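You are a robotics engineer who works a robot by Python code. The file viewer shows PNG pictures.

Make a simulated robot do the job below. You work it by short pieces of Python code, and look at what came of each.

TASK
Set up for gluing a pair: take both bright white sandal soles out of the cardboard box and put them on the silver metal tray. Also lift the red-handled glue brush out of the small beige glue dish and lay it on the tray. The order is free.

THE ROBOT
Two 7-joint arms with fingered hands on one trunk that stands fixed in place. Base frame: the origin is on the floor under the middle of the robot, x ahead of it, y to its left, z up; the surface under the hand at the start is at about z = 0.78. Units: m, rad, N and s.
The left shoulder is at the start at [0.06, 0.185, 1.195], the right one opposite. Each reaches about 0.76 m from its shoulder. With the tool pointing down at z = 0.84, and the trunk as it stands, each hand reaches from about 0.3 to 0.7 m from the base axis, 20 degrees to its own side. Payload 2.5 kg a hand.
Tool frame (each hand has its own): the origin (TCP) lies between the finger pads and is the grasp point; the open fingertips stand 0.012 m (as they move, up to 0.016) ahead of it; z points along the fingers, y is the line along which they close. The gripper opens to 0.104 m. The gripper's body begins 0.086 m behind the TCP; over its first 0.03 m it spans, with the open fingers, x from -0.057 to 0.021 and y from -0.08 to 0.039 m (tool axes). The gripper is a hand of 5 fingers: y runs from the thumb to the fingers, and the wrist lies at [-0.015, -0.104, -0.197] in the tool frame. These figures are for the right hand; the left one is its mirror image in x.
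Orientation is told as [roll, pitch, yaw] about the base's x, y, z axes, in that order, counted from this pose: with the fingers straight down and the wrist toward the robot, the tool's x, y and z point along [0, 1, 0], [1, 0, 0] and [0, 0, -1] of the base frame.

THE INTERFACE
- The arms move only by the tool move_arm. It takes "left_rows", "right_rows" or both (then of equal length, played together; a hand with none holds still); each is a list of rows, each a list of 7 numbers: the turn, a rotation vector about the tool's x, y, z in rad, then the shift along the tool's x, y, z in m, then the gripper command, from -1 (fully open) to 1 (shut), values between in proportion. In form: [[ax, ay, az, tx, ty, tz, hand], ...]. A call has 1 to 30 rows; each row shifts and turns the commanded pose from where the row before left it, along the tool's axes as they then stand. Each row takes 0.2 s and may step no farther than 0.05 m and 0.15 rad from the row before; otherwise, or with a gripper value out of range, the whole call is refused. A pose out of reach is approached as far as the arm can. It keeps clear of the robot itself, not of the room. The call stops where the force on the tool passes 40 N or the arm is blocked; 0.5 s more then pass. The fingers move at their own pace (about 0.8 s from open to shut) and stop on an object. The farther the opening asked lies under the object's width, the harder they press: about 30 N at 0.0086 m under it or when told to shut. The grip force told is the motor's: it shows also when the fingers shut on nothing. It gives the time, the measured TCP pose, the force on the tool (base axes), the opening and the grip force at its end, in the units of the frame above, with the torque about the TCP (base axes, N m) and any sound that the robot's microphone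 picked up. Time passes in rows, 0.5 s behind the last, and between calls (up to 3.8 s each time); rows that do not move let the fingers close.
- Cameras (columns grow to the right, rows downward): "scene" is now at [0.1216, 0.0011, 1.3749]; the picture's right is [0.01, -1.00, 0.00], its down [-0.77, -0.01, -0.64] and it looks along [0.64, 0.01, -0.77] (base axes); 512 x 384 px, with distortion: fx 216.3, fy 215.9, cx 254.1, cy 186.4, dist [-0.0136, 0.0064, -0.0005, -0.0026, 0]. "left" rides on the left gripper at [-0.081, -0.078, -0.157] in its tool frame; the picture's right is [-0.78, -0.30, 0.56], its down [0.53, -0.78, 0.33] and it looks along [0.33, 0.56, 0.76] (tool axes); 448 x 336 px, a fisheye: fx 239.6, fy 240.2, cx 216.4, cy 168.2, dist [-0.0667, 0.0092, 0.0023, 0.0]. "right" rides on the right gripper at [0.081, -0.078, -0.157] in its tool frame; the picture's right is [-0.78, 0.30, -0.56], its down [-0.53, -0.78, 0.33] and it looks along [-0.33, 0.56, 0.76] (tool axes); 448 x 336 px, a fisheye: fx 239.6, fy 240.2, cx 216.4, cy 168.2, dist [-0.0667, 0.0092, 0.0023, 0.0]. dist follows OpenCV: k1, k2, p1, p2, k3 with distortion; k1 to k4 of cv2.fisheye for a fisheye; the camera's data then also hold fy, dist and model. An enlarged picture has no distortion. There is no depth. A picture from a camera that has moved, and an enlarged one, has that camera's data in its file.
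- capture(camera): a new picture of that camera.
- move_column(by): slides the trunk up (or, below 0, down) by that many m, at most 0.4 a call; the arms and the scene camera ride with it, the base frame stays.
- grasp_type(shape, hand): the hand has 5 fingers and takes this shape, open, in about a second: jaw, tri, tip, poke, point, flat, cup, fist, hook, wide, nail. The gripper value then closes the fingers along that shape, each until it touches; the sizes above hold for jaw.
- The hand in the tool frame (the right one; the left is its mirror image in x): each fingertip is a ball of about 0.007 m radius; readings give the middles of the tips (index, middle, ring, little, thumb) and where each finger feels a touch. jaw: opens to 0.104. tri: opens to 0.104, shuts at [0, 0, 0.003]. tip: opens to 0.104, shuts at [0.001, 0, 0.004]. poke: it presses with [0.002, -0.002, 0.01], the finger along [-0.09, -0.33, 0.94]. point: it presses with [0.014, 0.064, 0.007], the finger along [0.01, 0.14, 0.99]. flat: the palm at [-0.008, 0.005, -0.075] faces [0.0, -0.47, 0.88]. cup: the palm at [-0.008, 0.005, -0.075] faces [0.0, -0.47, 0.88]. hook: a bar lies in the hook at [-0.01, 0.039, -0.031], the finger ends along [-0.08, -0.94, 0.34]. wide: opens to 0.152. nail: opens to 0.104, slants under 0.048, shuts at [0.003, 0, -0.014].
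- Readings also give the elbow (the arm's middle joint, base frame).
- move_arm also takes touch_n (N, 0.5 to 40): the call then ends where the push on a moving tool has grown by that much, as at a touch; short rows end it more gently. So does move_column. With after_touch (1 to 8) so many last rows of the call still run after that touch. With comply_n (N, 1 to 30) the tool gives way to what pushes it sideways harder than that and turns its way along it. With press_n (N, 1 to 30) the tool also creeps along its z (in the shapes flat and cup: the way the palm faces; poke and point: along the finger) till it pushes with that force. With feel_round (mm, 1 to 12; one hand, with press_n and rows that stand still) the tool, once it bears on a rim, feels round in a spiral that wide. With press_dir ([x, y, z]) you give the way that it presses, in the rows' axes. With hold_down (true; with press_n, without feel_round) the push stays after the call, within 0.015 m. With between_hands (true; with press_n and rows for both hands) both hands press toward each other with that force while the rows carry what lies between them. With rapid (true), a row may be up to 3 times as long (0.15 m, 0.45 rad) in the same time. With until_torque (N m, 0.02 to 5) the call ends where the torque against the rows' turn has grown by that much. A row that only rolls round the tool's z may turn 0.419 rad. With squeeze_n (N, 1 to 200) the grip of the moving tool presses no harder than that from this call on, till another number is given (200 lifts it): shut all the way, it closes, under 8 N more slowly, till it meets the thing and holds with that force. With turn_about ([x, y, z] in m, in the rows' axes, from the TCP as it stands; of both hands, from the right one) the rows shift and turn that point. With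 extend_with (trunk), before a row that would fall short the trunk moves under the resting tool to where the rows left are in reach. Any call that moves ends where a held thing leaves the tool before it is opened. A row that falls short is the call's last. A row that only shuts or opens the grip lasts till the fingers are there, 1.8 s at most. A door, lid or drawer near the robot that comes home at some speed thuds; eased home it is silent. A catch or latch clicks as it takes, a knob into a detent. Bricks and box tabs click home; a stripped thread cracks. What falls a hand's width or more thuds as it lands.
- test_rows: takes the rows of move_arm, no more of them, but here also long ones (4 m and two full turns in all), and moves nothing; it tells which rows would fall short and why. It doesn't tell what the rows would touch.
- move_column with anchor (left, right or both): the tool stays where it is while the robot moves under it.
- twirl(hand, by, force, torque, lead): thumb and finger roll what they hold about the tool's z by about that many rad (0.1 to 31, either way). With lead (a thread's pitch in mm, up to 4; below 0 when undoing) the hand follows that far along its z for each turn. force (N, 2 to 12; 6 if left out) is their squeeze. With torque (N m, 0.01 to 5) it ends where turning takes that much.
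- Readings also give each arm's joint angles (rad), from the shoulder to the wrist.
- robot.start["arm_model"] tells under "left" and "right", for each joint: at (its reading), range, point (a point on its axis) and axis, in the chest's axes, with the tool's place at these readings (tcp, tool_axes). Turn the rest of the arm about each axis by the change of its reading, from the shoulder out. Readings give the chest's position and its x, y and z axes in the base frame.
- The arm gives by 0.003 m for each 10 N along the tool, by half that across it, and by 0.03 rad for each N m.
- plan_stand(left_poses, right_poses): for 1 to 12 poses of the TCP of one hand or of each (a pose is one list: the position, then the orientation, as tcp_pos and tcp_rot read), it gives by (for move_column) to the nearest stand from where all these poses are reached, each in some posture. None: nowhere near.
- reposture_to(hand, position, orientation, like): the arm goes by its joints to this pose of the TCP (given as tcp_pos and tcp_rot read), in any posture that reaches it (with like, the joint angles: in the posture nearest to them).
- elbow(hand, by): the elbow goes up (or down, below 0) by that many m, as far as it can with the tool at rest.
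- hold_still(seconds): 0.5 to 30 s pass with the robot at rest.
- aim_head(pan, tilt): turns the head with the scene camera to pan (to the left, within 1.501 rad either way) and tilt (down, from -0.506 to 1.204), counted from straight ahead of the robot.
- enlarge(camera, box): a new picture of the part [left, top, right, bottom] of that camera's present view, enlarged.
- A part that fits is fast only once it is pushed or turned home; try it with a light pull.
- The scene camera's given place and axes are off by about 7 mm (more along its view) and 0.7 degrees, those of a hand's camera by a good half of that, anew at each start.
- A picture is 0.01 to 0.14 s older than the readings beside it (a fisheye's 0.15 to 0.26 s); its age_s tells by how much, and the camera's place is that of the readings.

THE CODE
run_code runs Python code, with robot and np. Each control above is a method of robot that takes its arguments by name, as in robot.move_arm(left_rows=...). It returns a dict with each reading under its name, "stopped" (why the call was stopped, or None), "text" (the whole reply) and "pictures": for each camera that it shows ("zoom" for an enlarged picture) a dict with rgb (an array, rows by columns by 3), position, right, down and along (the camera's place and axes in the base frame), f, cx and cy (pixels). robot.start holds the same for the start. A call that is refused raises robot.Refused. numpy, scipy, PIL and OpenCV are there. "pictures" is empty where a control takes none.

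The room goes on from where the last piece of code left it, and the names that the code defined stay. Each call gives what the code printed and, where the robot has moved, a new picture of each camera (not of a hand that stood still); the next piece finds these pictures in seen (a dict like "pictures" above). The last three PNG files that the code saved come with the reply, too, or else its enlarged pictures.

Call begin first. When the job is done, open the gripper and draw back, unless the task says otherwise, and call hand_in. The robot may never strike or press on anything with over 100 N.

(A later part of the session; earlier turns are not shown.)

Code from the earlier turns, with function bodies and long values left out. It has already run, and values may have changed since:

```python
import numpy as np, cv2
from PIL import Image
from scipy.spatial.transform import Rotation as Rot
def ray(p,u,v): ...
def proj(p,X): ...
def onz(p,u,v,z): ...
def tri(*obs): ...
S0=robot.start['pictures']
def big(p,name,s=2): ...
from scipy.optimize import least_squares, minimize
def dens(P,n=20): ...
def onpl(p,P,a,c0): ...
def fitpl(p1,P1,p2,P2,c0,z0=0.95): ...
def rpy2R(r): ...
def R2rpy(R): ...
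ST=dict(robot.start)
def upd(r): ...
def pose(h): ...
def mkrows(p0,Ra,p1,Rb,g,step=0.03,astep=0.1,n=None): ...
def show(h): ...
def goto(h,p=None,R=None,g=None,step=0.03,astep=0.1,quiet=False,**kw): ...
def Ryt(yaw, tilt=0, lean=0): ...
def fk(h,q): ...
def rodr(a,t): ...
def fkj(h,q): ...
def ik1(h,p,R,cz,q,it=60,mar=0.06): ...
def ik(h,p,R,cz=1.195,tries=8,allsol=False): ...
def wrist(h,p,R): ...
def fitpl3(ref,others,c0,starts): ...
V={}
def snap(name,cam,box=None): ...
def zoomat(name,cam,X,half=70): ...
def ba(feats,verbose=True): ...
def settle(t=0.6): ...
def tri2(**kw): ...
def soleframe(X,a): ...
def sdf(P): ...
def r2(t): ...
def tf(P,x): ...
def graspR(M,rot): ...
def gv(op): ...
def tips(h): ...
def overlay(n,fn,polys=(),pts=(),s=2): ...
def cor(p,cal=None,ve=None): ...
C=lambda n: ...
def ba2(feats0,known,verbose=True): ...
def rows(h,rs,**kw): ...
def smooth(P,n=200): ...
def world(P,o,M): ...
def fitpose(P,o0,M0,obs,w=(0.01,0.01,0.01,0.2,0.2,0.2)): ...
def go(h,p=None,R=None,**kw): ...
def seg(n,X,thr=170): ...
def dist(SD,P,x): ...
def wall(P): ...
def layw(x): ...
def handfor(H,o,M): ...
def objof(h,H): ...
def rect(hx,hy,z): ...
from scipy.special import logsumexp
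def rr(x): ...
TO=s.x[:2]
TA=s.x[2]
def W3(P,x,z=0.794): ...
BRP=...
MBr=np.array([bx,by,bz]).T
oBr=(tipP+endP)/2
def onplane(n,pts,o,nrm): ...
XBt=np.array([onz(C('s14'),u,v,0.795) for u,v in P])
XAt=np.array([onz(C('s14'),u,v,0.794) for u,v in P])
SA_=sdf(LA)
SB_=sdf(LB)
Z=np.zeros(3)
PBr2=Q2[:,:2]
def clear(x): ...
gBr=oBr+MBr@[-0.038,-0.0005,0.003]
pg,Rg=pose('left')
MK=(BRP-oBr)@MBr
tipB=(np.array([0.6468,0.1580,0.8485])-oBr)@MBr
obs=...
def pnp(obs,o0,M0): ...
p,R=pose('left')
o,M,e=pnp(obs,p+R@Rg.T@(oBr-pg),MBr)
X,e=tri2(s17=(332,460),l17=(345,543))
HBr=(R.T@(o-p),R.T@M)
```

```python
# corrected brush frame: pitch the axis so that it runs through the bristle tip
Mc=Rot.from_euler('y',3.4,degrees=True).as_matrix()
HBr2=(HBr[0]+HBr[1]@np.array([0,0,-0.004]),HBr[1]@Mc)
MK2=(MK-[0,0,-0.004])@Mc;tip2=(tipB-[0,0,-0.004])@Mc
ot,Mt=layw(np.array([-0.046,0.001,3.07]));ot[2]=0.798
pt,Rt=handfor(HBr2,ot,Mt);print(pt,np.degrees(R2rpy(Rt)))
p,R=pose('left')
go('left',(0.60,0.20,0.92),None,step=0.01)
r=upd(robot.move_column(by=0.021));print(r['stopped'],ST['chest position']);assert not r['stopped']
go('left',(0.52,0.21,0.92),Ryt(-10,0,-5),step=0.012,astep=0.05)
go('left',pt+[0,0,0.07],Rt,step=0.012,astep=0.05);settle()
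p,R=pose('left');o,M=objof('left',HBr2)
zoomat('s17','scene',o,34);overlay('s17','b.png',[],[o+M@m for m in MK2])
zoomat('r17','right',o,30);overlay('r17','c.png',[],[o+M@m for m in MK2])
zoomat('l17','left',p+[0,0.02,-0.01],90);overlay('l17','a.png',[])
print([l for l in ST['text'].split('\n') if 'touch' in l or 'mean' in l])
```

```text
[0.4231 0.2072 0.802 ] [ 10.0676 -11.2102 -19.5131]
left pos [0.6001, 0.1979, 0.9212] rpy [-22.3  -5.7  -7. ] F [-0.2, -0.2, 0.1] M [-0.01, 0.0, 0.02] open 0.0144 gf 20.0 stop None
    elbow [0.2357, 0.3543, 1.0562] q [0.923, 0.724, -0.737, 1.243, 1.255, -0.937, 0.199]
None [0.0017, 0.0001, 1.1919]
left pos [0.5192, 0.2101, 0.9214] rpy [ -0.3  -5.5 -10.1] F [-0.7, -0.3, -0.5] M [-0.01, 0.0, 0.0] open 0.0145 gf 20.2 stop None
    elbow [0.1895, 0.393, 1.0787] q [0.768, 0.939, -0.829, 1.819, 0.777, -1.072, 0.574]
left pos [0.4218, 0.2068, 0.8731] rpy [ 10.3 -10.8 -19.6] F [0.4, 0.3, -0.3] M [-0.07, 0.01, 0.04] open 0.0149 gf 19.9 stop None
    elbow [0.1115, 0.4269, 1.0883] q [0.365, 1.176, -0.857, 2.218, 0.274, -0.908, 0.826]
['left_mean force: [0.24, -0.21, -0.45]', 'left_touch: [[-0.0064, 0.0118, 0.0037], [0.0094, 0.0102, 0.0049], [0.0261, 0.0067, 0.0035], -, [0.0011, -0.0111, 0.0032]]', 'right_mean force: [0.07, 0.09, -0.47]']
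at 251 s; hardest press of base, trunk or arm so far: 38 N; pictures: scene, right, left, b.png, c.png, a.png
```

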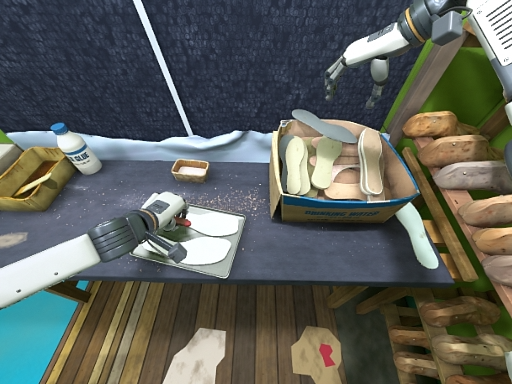

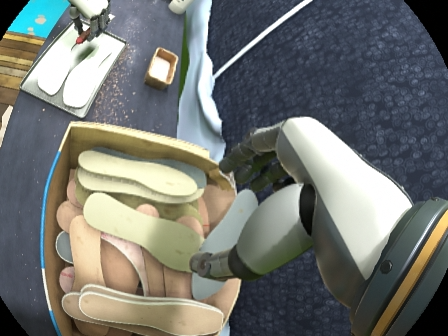

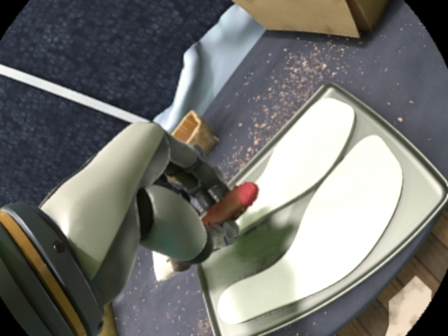

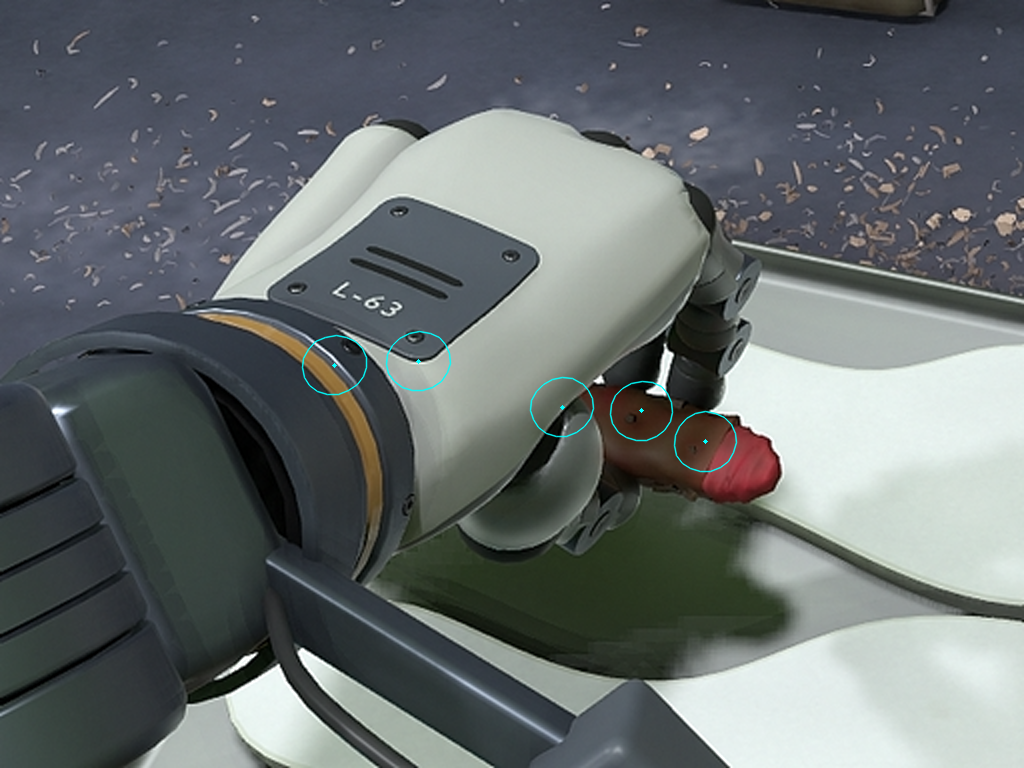

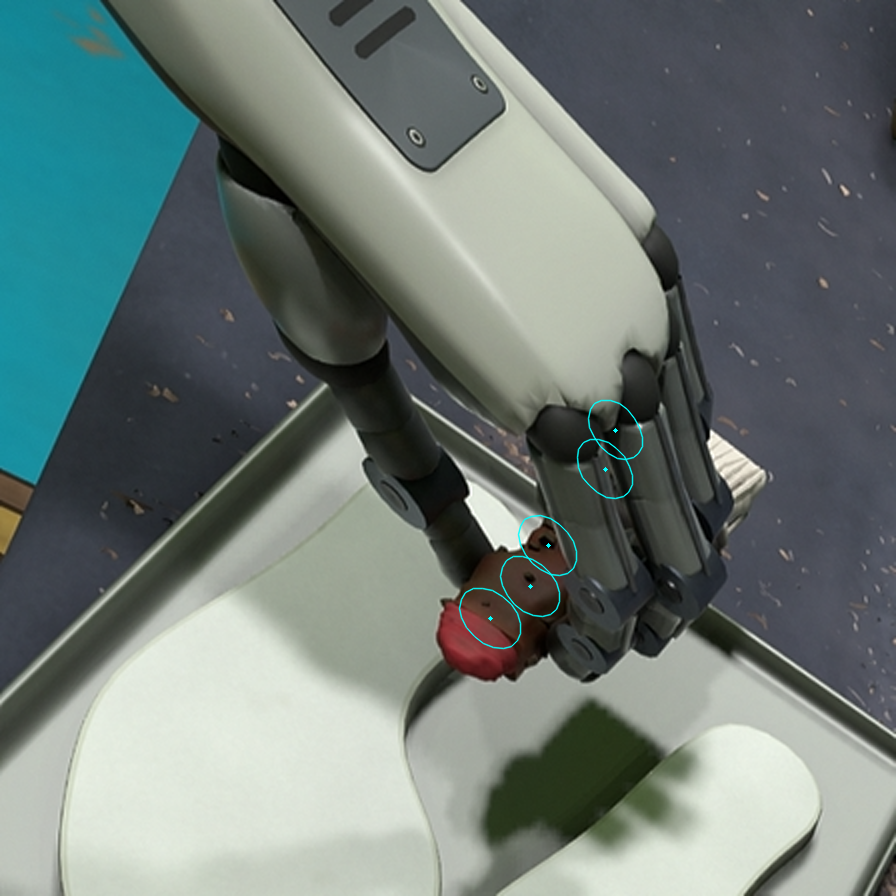

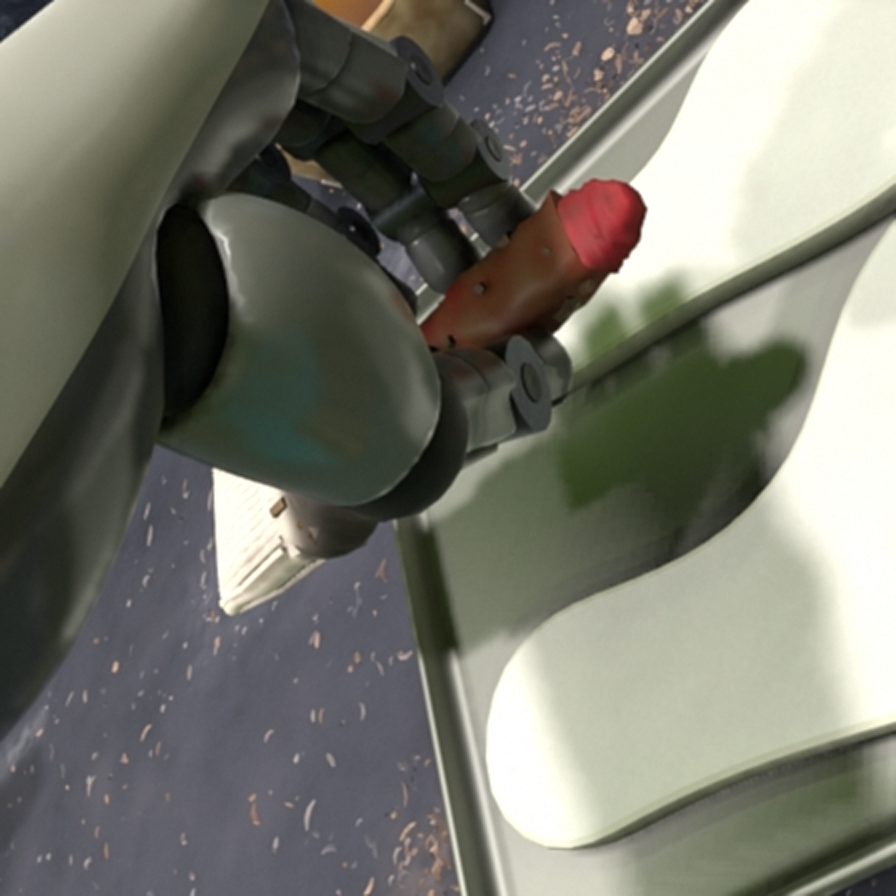

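```python
PBr3=np.array([[-68,2],[-66,7],[-59,9],[-50,10],[-37,12],[-24,11],[-12,9],[-3,11],[2,17],[11,22],[25,23],[37,22],[47,18],[62,17],[88,17],[88,-22],[62,-21],[51,-21],[45,-24],[35,-25],[22,-22],[6,-14],[-2,-10],[-15,-10],[-25,-12],[-38,-12],[-49,-12],[-61,-10],[-67,-5]])/1000
DB3=dens(PBr3,3)
tb=(tips('left')-o)@M;print(tb)
def clear(x):
    c=tf(DB3,x);return np.r_[wall(c),dist(SA_,c,Z),dist(SB_,c,Z),dist(SA_,tf(tb[4:5,:2],x),Z)-0.008]
x0=np.array([-0.046,0.001,3.07])
s=minimize(lambda x:logsumexp(-clear(x)/0.001),x0,method='Nelder-Mead',options=dict(initial_simplex=x0+np.vstack([Z,np.diag([.004,.004,.05])])));xc3=s.x
c=tf(DB3,xc3);print(xc3,'wall',wall(c).min(),'A',dist(SA_,c,Z).min(),'B',dist(SB_,c,Z).min(),'tips',dist(SB_,tf(tb[:,:2],xc3),Z),dist(SA_,tf(tb[:,:2],xc3),Z))
overlay('s14','c.png',[XAt,XBt,W3(DB3,xc3),rect(.1437,.0993,0.793)],W3(tb[[0,1,2,4],:2],xc3))
```

```text
[[-0.0368 -0.0164  0.0019]
 [-0.0214 -0.0166  0.0045]
 [-0.004  -0.013   0.0113]
 [ 0.0089 -0.0116  0.0257]
 [-0.029   0.0129 -0.002 ]]
[-0.0471 -0.0002  3.1466] wall 0.00379650607094395 A 0.0033435710797010787 B 0.0035525569575573256 tips [0.0034 0.0055 0.0115 0.015  0.0332] [0.0385 0.048  0.0469 0.0435 0.018 ]
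at 251 s; hardest press of base, trunk or arm so far: 38 N; pictures: c.png
```

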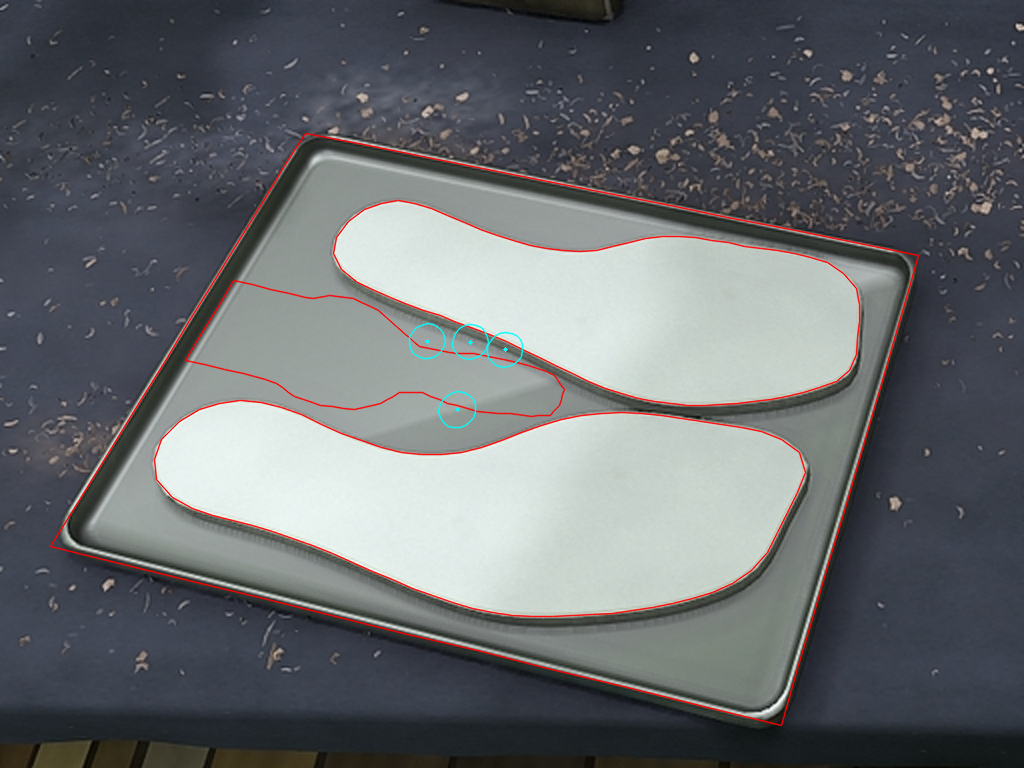

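```python
xc3[0]=-0.0455
ot,Mt=layw(xc3);ot[2]=0.798;pt,Rt=handfor(HBr2,ot,Mt);print(pt,np.degrees(R2rpy(Rt)))
go('left',pt+[0,0,0.04],Rt,step=0.01,astep=0.04)
go('left',pt+[0,0,0.014],Rt,step=0.006);go('left',pt+[0,0,0.012],Rt,step=0.006);settle();show('left')
p,R=pose('left');o,M=objof('left',HBr2);print((o[:2]-TO)@r2(TA),o[2])
W=world(PBr3,o,M)
zoomat('s17','scene',o,34);overlay('s17','b.png',[W])
zoomat('r17','right',o,30);overlay('r17','c.png',[W])
zoomat('l17','left',p+[0,0.02,-0.01],100);overlay('l17','a.png',[W,rect(.1437,.0993,0.793)])
```

```text
[0.4241 0.2066 0.802 ] [ 10.0676 -11.2102 -15.1259]
left pos [0.4253, 0.2072, 0.8408] rpy [ 10.2 -11.2 -15.2] F [0.1, 0.3, -0.8] M [-0.02, -0.03, -0.01] open 0.0149 gf 20.2 stop None
    elbow [0.1158, 0.4149, 1.0661] q [0.316, 1.082, -0.894, 2.136, 0.113, -0.929, 0.925]
left pos [0.4236, 0.2063, 0.8158] rpy [ 10.3 -11.2 -15.1] F [0.2, -0.4, 0.4] M [-0.04, -0.03, 0.0] open 0.0149 gf 20.4 stop None
    elbow [0.1146, 0.4093, 1.0527] q [0.272, 1.038, -0.906, 2.066, 0.037, -0.88, 0.946]
left pos [0.4246, 0.2061, 0.8129] rpy [  9.8 -11.3 -15.1] F [0.6, -0.2, 0.5] M [0.0, 0.01, -0.02] open 0.0149 gf 19.7 stop None
    elbow [0.1124, 0.4109, 1.048] q [0.267, 1.037, -0.902, 2.058, 0.033, -0.864, 0.953]
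left pos [0.4244, 0.206, 0.8129] rpy [  9.8 -11.3 -15.1] F [-0.1, -0.7, 0.0] M [-0.02, -0.01, 0.03] open 0.0149 gf 19.3 stop None
[-0.045   0.0002] 0.8087148209338473
at 255 s; hardest press of base, trunk or arm so far: 38 N; pictures: scene, left, b.png, c.png, a.png
```

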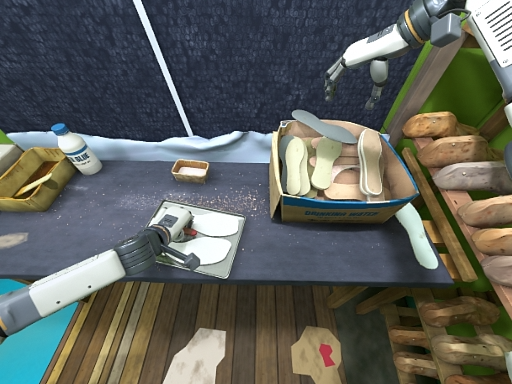

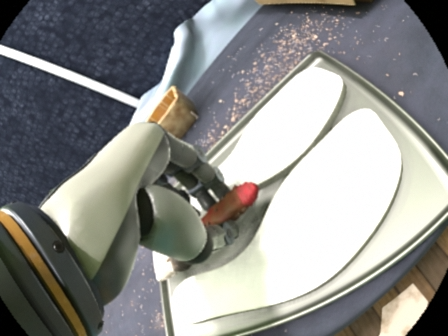

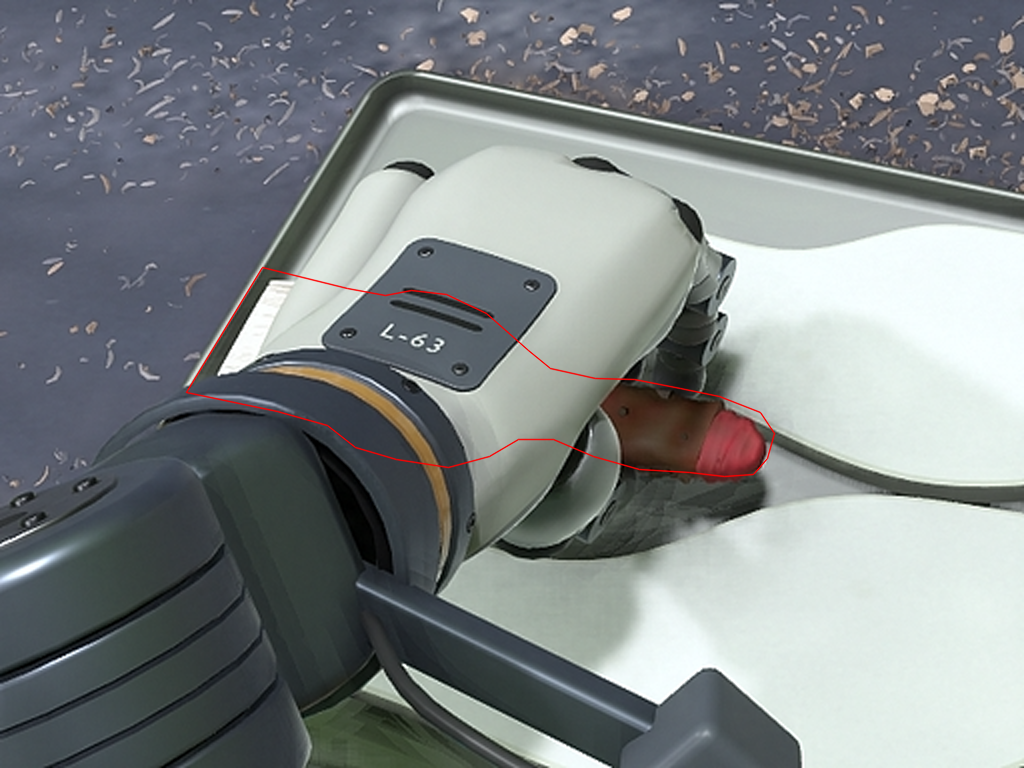

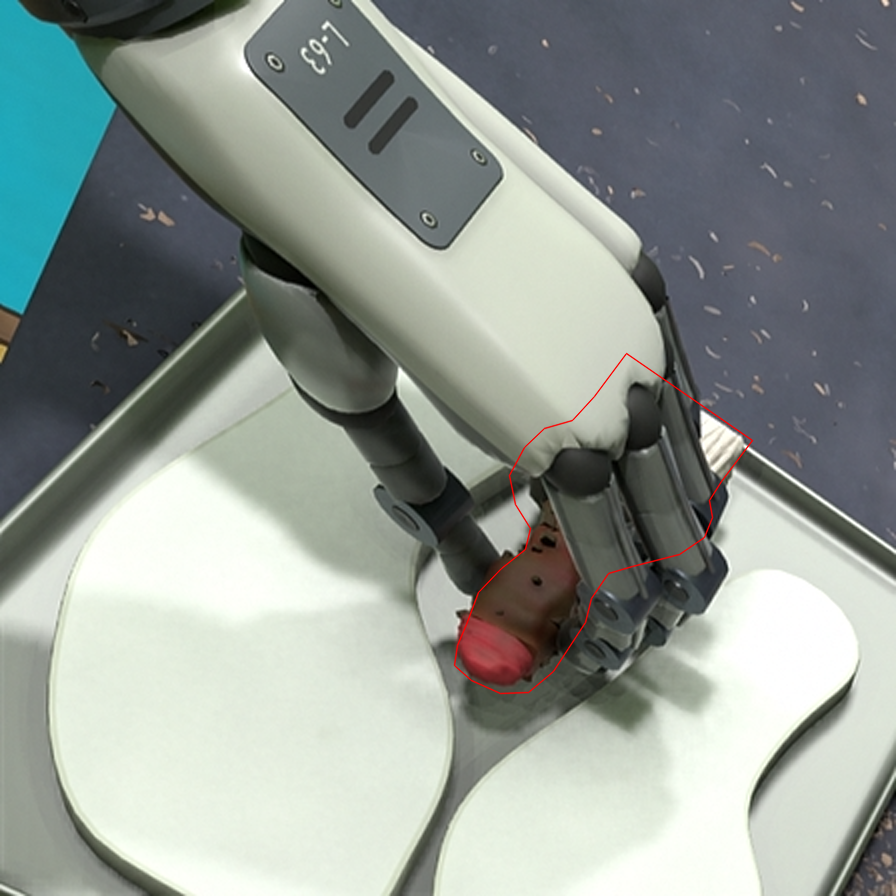

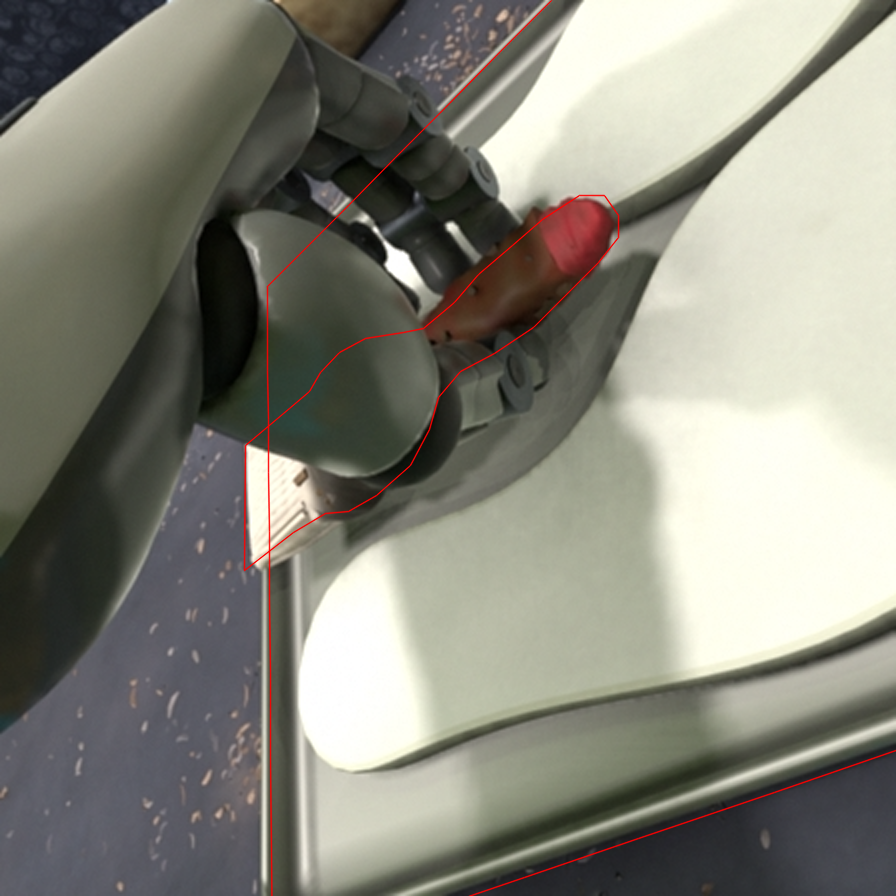

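```python
r=go('left',pt+[0,0,-0.005],Rt,step=0.0015,touch_n=2.5)
print([l for l in r['text'].split('\n') if 'touch' in l]);settle();show('left')
print([l for l in ST['text'].split('\n') if 'touch' in l or 'mean' in l])
p,R=pose('left');o,M=objof('left',HBr2);print((o[:2]-TO)@r2(TA),o[2]);print(tips('left'))
zoomat('s17','scene',o,34);overlay('s17','b.png',[])
zoomat('r17','right',o,30);overlay('r17','c.png',[])
zoomat('l17','left',p+[0,0.02,-0.01],100);overlay('l17','a.png',[])
```

```text
left pos [0.4228, 0.207, 0.8027] rpy [  9.8 -11.3 -15.1] F [0.2, -1.1, -1.2] M [-0.02, 0.02, -0.02] open 0.0149 gf 20.5 stop stopped in row 10 (left hand): the force on the tool changed by as much as was asked; the commanded pose now lies on the row's line, as far along as the tool got
    elbow [0.111, 0.4073, 1.0476] q [0.25, 1.018, -0.906, 2.021, 0.003, -0.838, 0.962]
['left_touch: [[-0.0071, 0.0107, 0.0043], [0.0097, 0.009, 0.0044], [0.0258, 0.0073, 0.0053], -, [0.0005, -0.0106, 0.0034]]']
left pos [0.423, 0.2069, 0.8029] rpy [  9.8 -11.3 -15.1] F [0.6, -0.3, -0.4] M [-0.01, 0.0, 0.0] open 0.0149 gf 19.8 stop None
['left_mean force: [0.09, -0.19, -0.41]', 'left_touch: [[-0.0074, 0.0109, 0.0042], [0.0099, 0.0085, 0.0038], [0.0271, 0.0073, 0.0051], -, [0.0009, -0.0106, 0.003]]', 'right_mean force: [0.18, 0.01, 0.11]']
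[-0.0456 -0.0014] 0.7987148209338473
[[0.4361 0.1979 0.8008]
 [0.4393 0.2129 0.8034]
 [0.4392 0.2307 0.81  ]
 [0.4403 0.2437 0.8244]
 [0.4089 0.2112 0.7969]]
at 258 s; hardest press of base, trunk or arm so far: 38 N; pictures: scene, left, b.png, c.png, a.png
```

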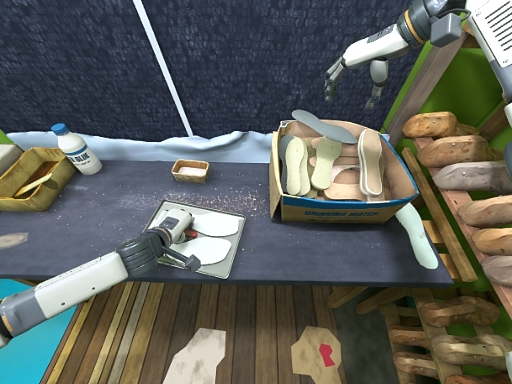

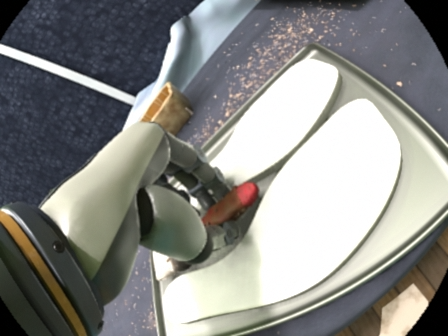

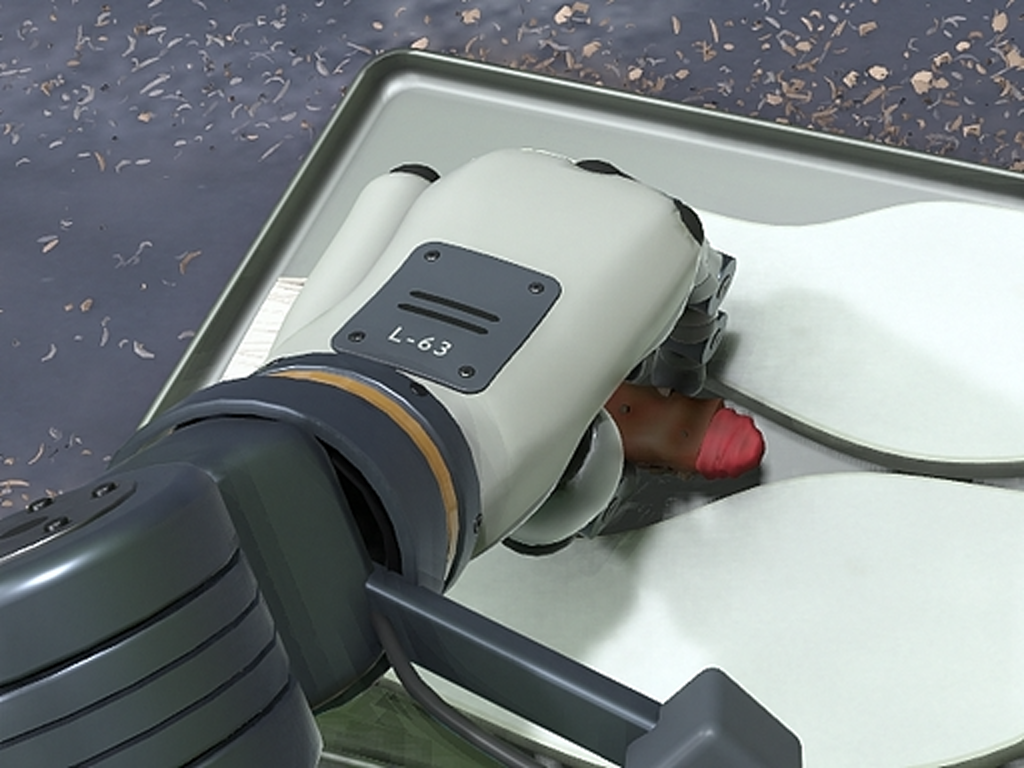

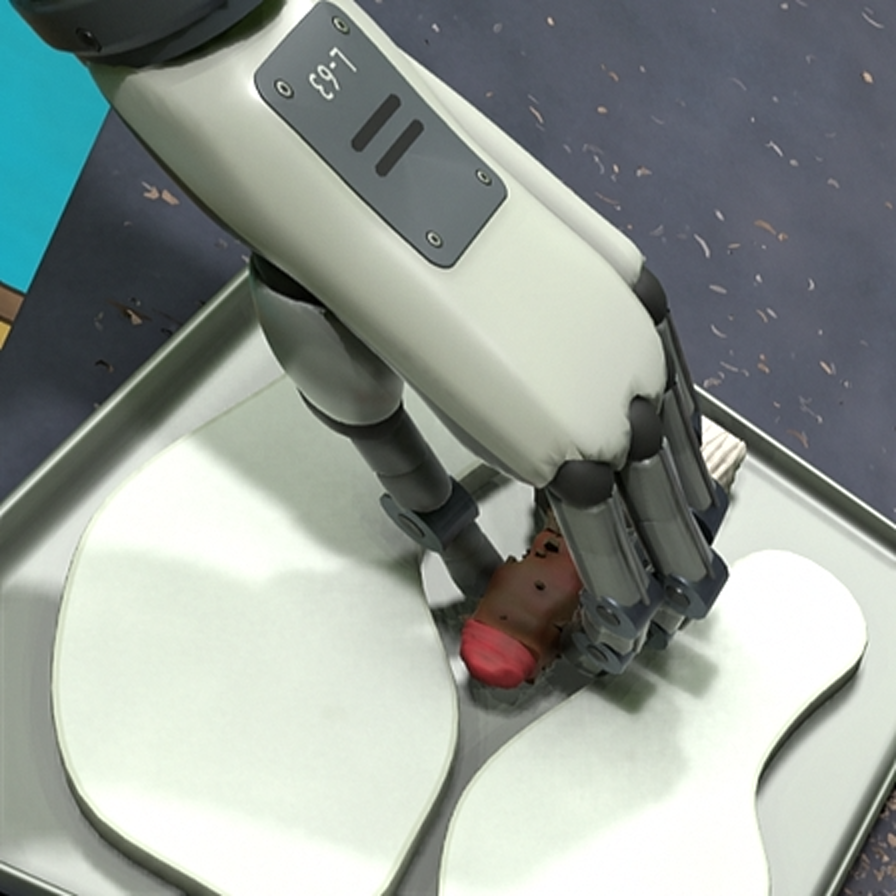

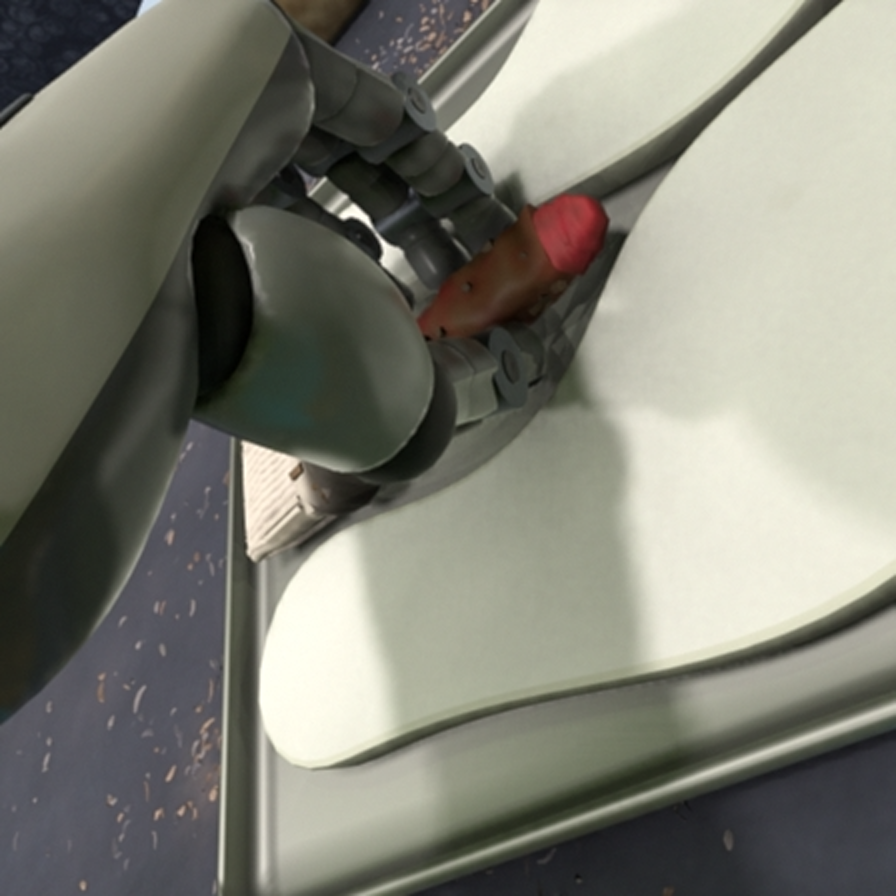

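```python
p,R=pose('left')
go('left',p+[0,0,-0.0012],None,step=0.0006,touch_n=3.0)
rows('left',[[0,0,0,0,0,0,gv(0.021)],[0,0,0,0,0,0,gv(0.028)],[0,0,0,0,0,0,gv(0.028)],[0,0,0,0,0,0,gv(0.028)]])
p,R=pose('left')
go('left',p+[0,0,0.02],None,step=0.003)
go('left',p+[0,0,0.07],None,step=0.012,g=gv(0.05))
go('left',(0.46,0.36,0.95),Ryt(-15),step=0.025,g=-1.0);settle(1.0)
zoomat('s18','scene',(0.42,0.19,0.79),52);overlay('s18','b.png',[])
zoomat('r18','right',(0.42,0.2,0.79),42);overlay('r18','c.png',[])
zoomat('l18','left',(0.43,0.25,0.79),75);overlay('l18','a.png',[])
```

```text
left pos [0.4228, 0.207, 0.8022] rpy [  9.8 -11.4 -15.1] F [-2.0, -0.4, 0.9] M [-0.02, 0.0, 0.01] open 0.0147 gf 20.1 stop None
    elbow [0.111, 0.4073, 1.0476] q [0.248, 1.016, -0.906, 2.018, 0.0, -0.834, 0.963]
left pos [0.4248, 0.2064, 0.8023] rpy [  9.8 -11.3 -15.1] F [0.0, -0.1, 0.8] M [-0.03, -0.02, 0.0] open 0.0297 gf 0.1 stop None
    ['left_touch: [[-0.0102, 0.0258, 0.0096], -, -, -, [-0.0031, -0.032, 0.0006]]']
left pos [0.4242, 0.2057, 0.8211] rpy [  9.8 -11.3 -15.1] F [1.1, 0.9, 1.3] M [0.0, 0.02, 0.0] open 0.0298 gf 0.2 stop None
    elbow [0.1129, 0.4089, 1.0562] q [0.272, 1.049, -0.892, 2.08, 0.058, -0.88, 0.941]
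left pos [0.4256, 0.2065, 0.8736] rpy [  9.8 -11.4 -15.1] F [0.4, 0.4, -0.1] M [0.01, -0.01, -0.02] open 0.0499 gf 0.1 stop None
    elbow [0.1188, 0.4203, 1.0756] q [0.351, 1.131, -0.843, 2.218, 0.22, -0.984, 0.89]
left pos [0.4602, 0.3585, 0.9479] rpy [  0.1   0.6 -15.2] F [0.3, 0.1, 0.1] M [0.0, 0.03, 0.01] open 0.1038 gf 0.0 stop None
    elbow [0.1098, 0.4484, 1.1568] q [0.658, 1.391, -0.709, 1.714, 1.431, -0.913, -0.012]
at 267 s; hardest press of base, trunk or arm so far: 38 N; pictures: scene, left, b.png, c.png, a.png
```

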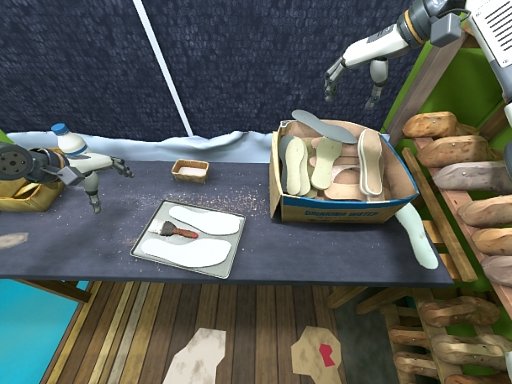

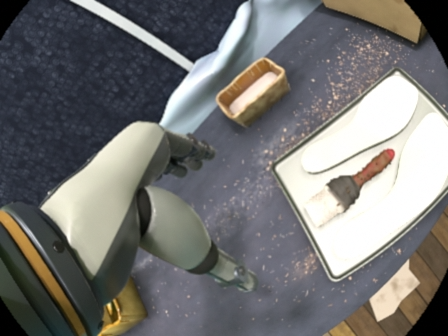

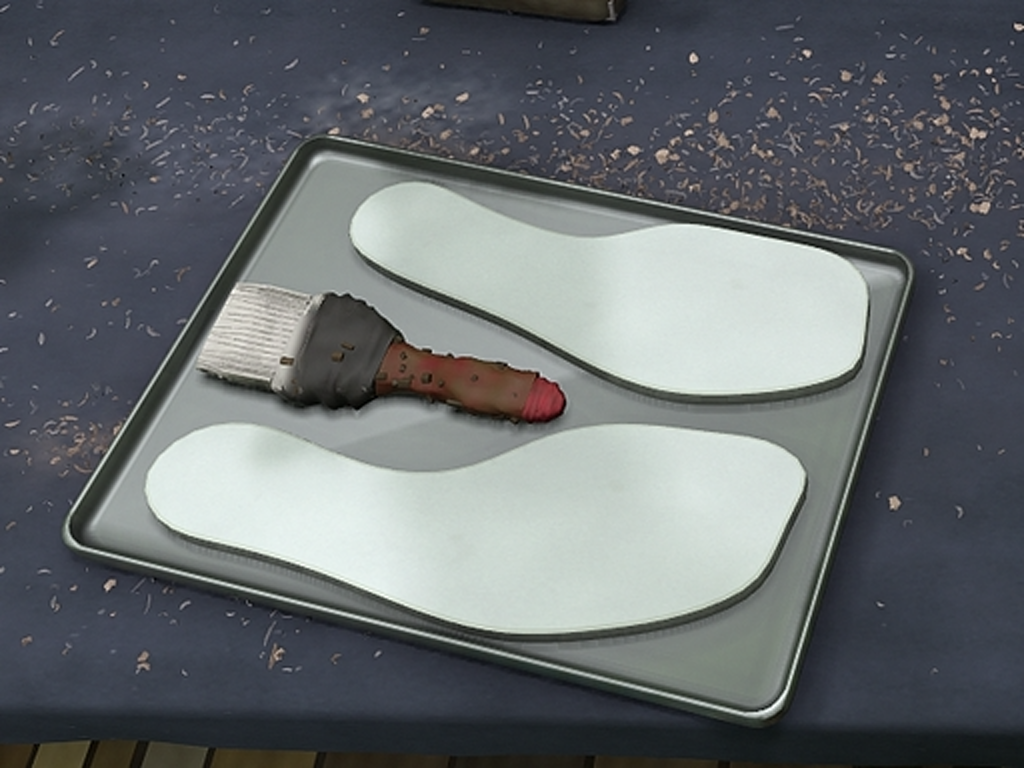

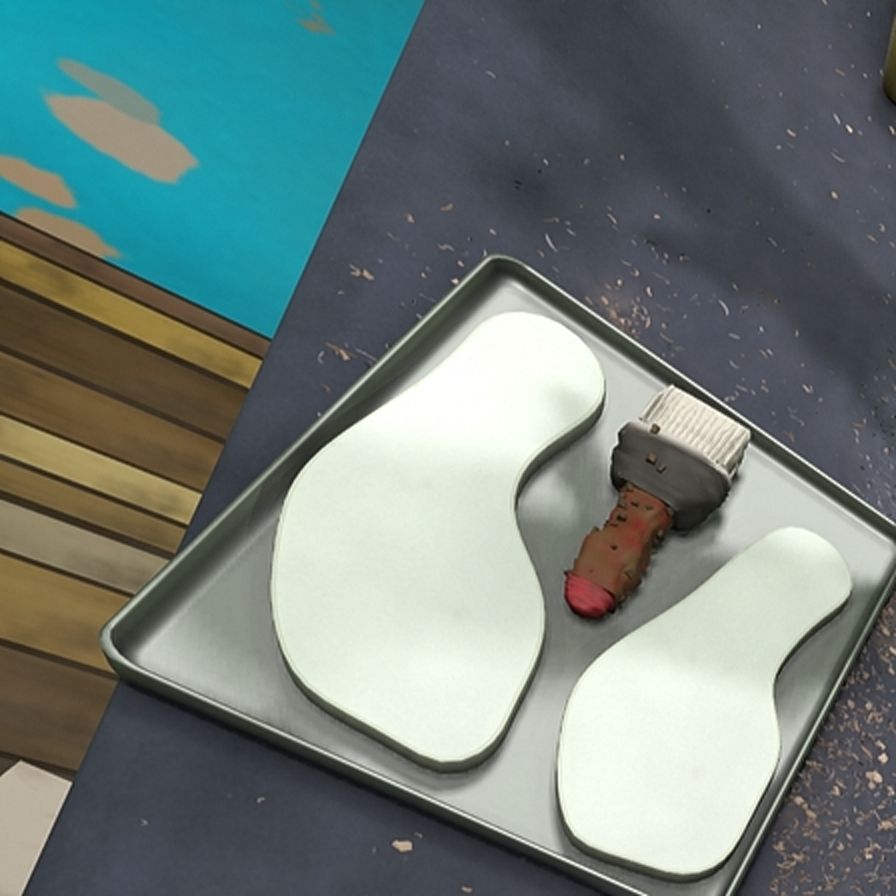

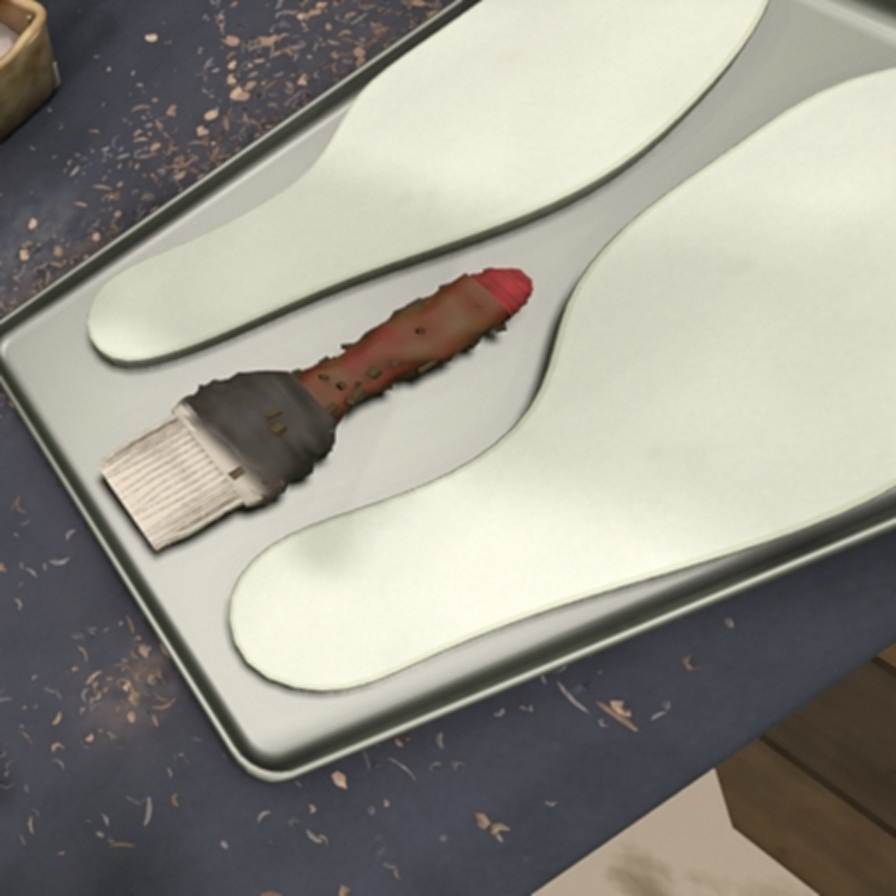

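```python
rows('right',[[0,0,0,0,0,0,-1]]*2,squeeze_n=200)
upd(robot.aim_head(pan=-1.0,tilt=0.6));settle();snap('s19','scene');big(V['s19'],'a.png')
upd(robot.aim_head(pan=0.014,tilt=0.881));settle(2.0);snap('s20','scene')
Image.fromarray(np.vstack([cv2.resize(S0['scene']['rgb'][90:300],None,fx=2,fy=2,interpolation=cv2.INTER_CUBIC),cv2.resize(V['s20']['rgb'][90:300],None,fx=2,fy=2,interpolation=cv2.INTER_CUBIC)])).save('b.png')
zoomat('s18','scene',(0.42,0.19,0.79),52);overlay('s18','c.png',[])
print(ST['text'])
```

```text
right pos [0.5803, -0.2004, 1.1373] rpy [-6.5  0.2 64. ] F [-1.3, 1.0, 1.1] M [0.0, -0.01, 0.03] open 0.097 gf 0.1 stop None
clock: 279.0
left_tcp_pos: [0.4604, 0.3584, 0.9478]
left_tcp_rot: [0.003, 0.01, -0.265]
left_force: [0.0, 0.3, 0.4]
left_mean force: [-0.03, -0.04, 0.22]
left_moment: [0.02, 0.03, 0.0]
left_opening: 0.1038
left_gripper_force: 0.0
left_shape: jaw
left_fingertips: [[-0.006, 0.0592, 0.0028], [0.0105, 0.059, 0.0036], [0.0267, 0.0593, 0.0002], [0.043, 0.057, -0.019], [0.0, -0.0604, 0.0019]]
left_joint angles: [0.658, 1.391, -0.709, 1.716, 1.428, -0.911, -0.009]
left_elbow: [0.1098, 0.4484, 1.1568]
right_tcp_pos: [0.5803, -0.2004, 1.1373]
right_tcp_rot: [-0.114, 0.004, 1.117]
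right_force: [-0.7, -0.2, 0.1]
right_mean force: [0.03, -0.17, -0.07]
right_moment: [0.01, 0.02, -0.01]
right_opening: 0.097
right_gripper_force: 0.1
right_shape: jaw
right_fingertips: [[0.0063, 0.0557, 0.0035], [-0.0111, 0.0587, 0.0046], [-0.0282, 0.0604, 0.0004], [-0.0428, 0.0572, -0.019], [0.0, -0.0601, 0.0001]]
right_joint angles: [1.707, 0.599, -1.18, 0.843, 1.759, -1.494, -0.862]
right_elbow: [0.2914, -0.3228, 1.235]
trunk travel left (down, up): [-0.589, 0.351]
chest position: [-0.0005, -0.0001, 1.1955]
chest axes: [[1.0, 0.0, 0.0], [0.0, 1.0, 0.0], [0.0, 0.0, 1.0]]
head pan, tilt: [0.012, 0.88]
hardest press of base, trunk or arm so far: 38 N
stops so far: 3
at 280 s; hardest press of base, trunk or arm so far: 38 N; pictures: scene, right, a.png, b.png, c.png
```

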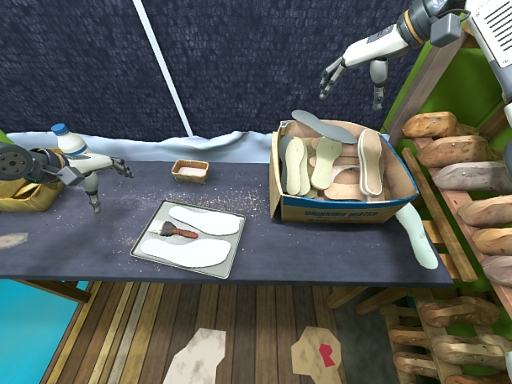

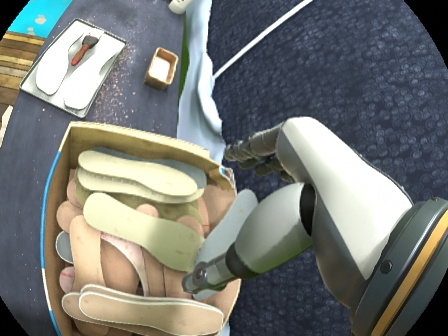

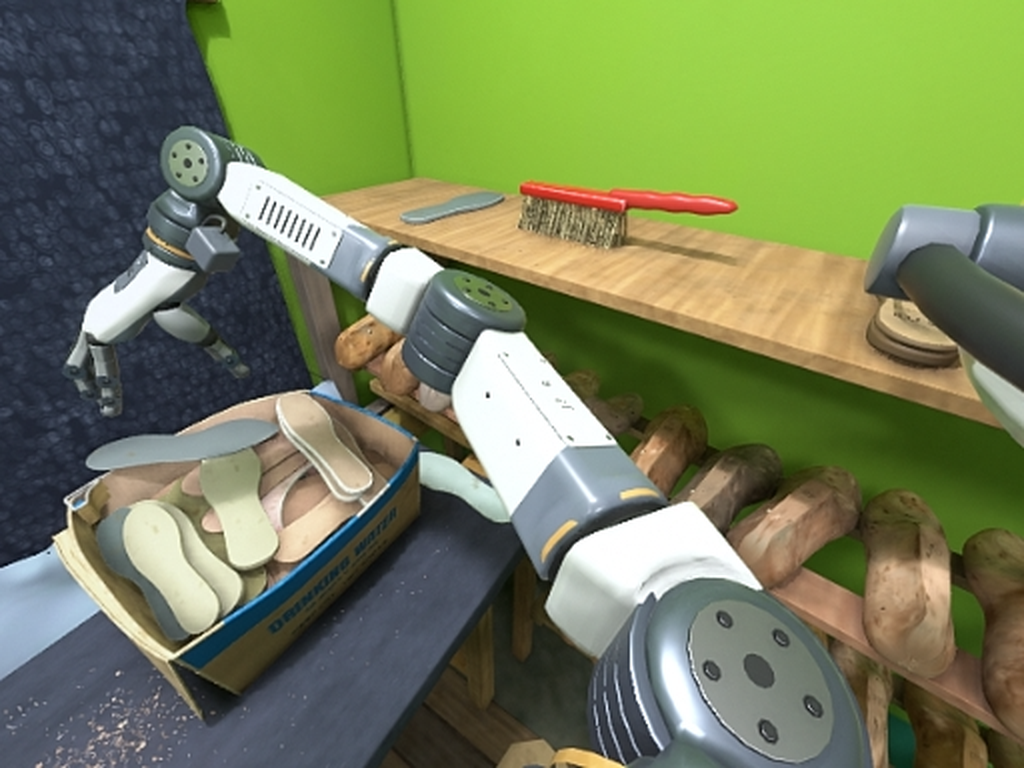

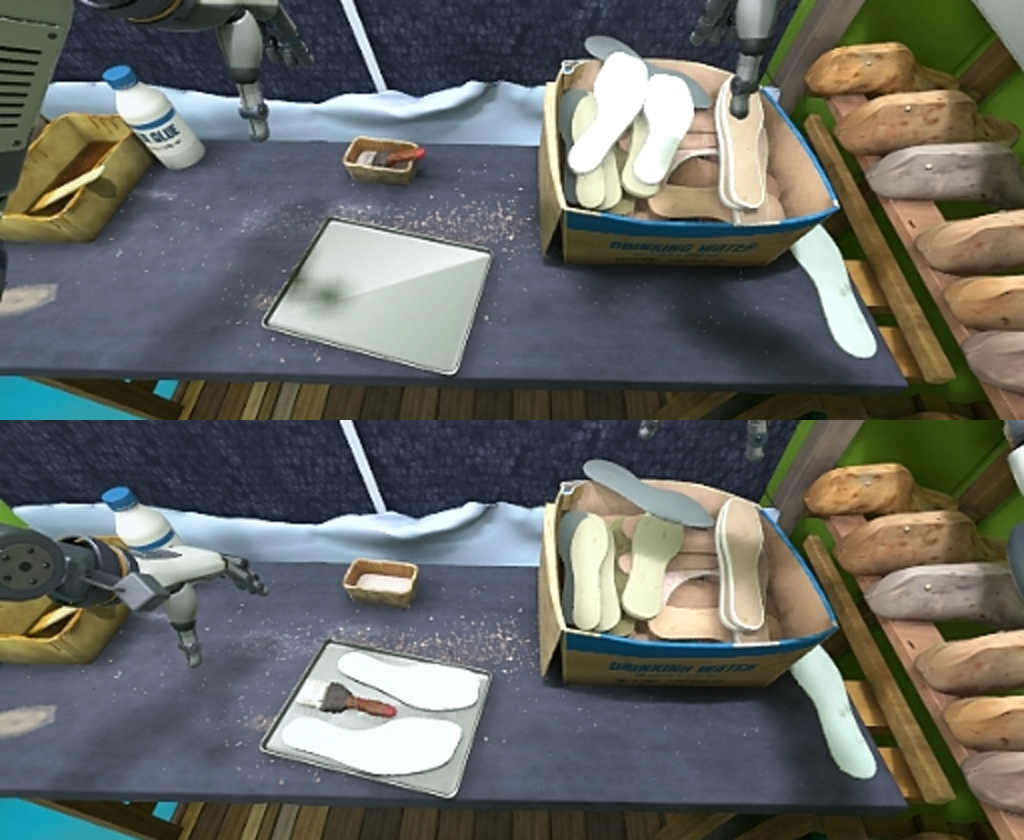

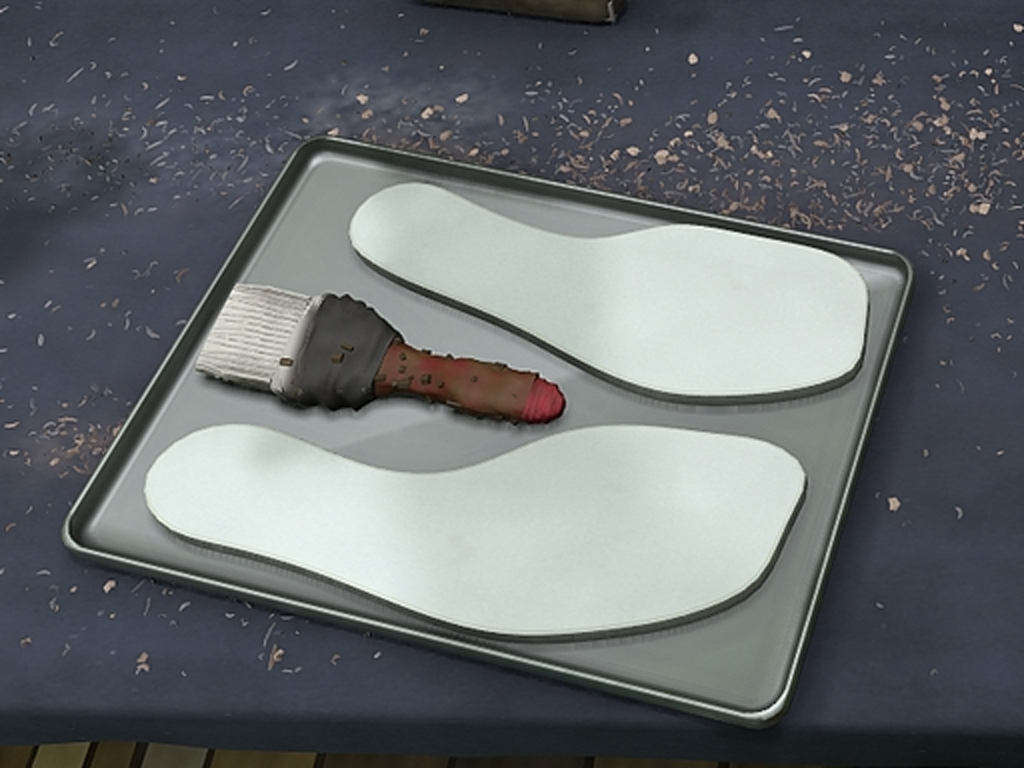

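Request:
hand_in()

```text
Handed in.
```

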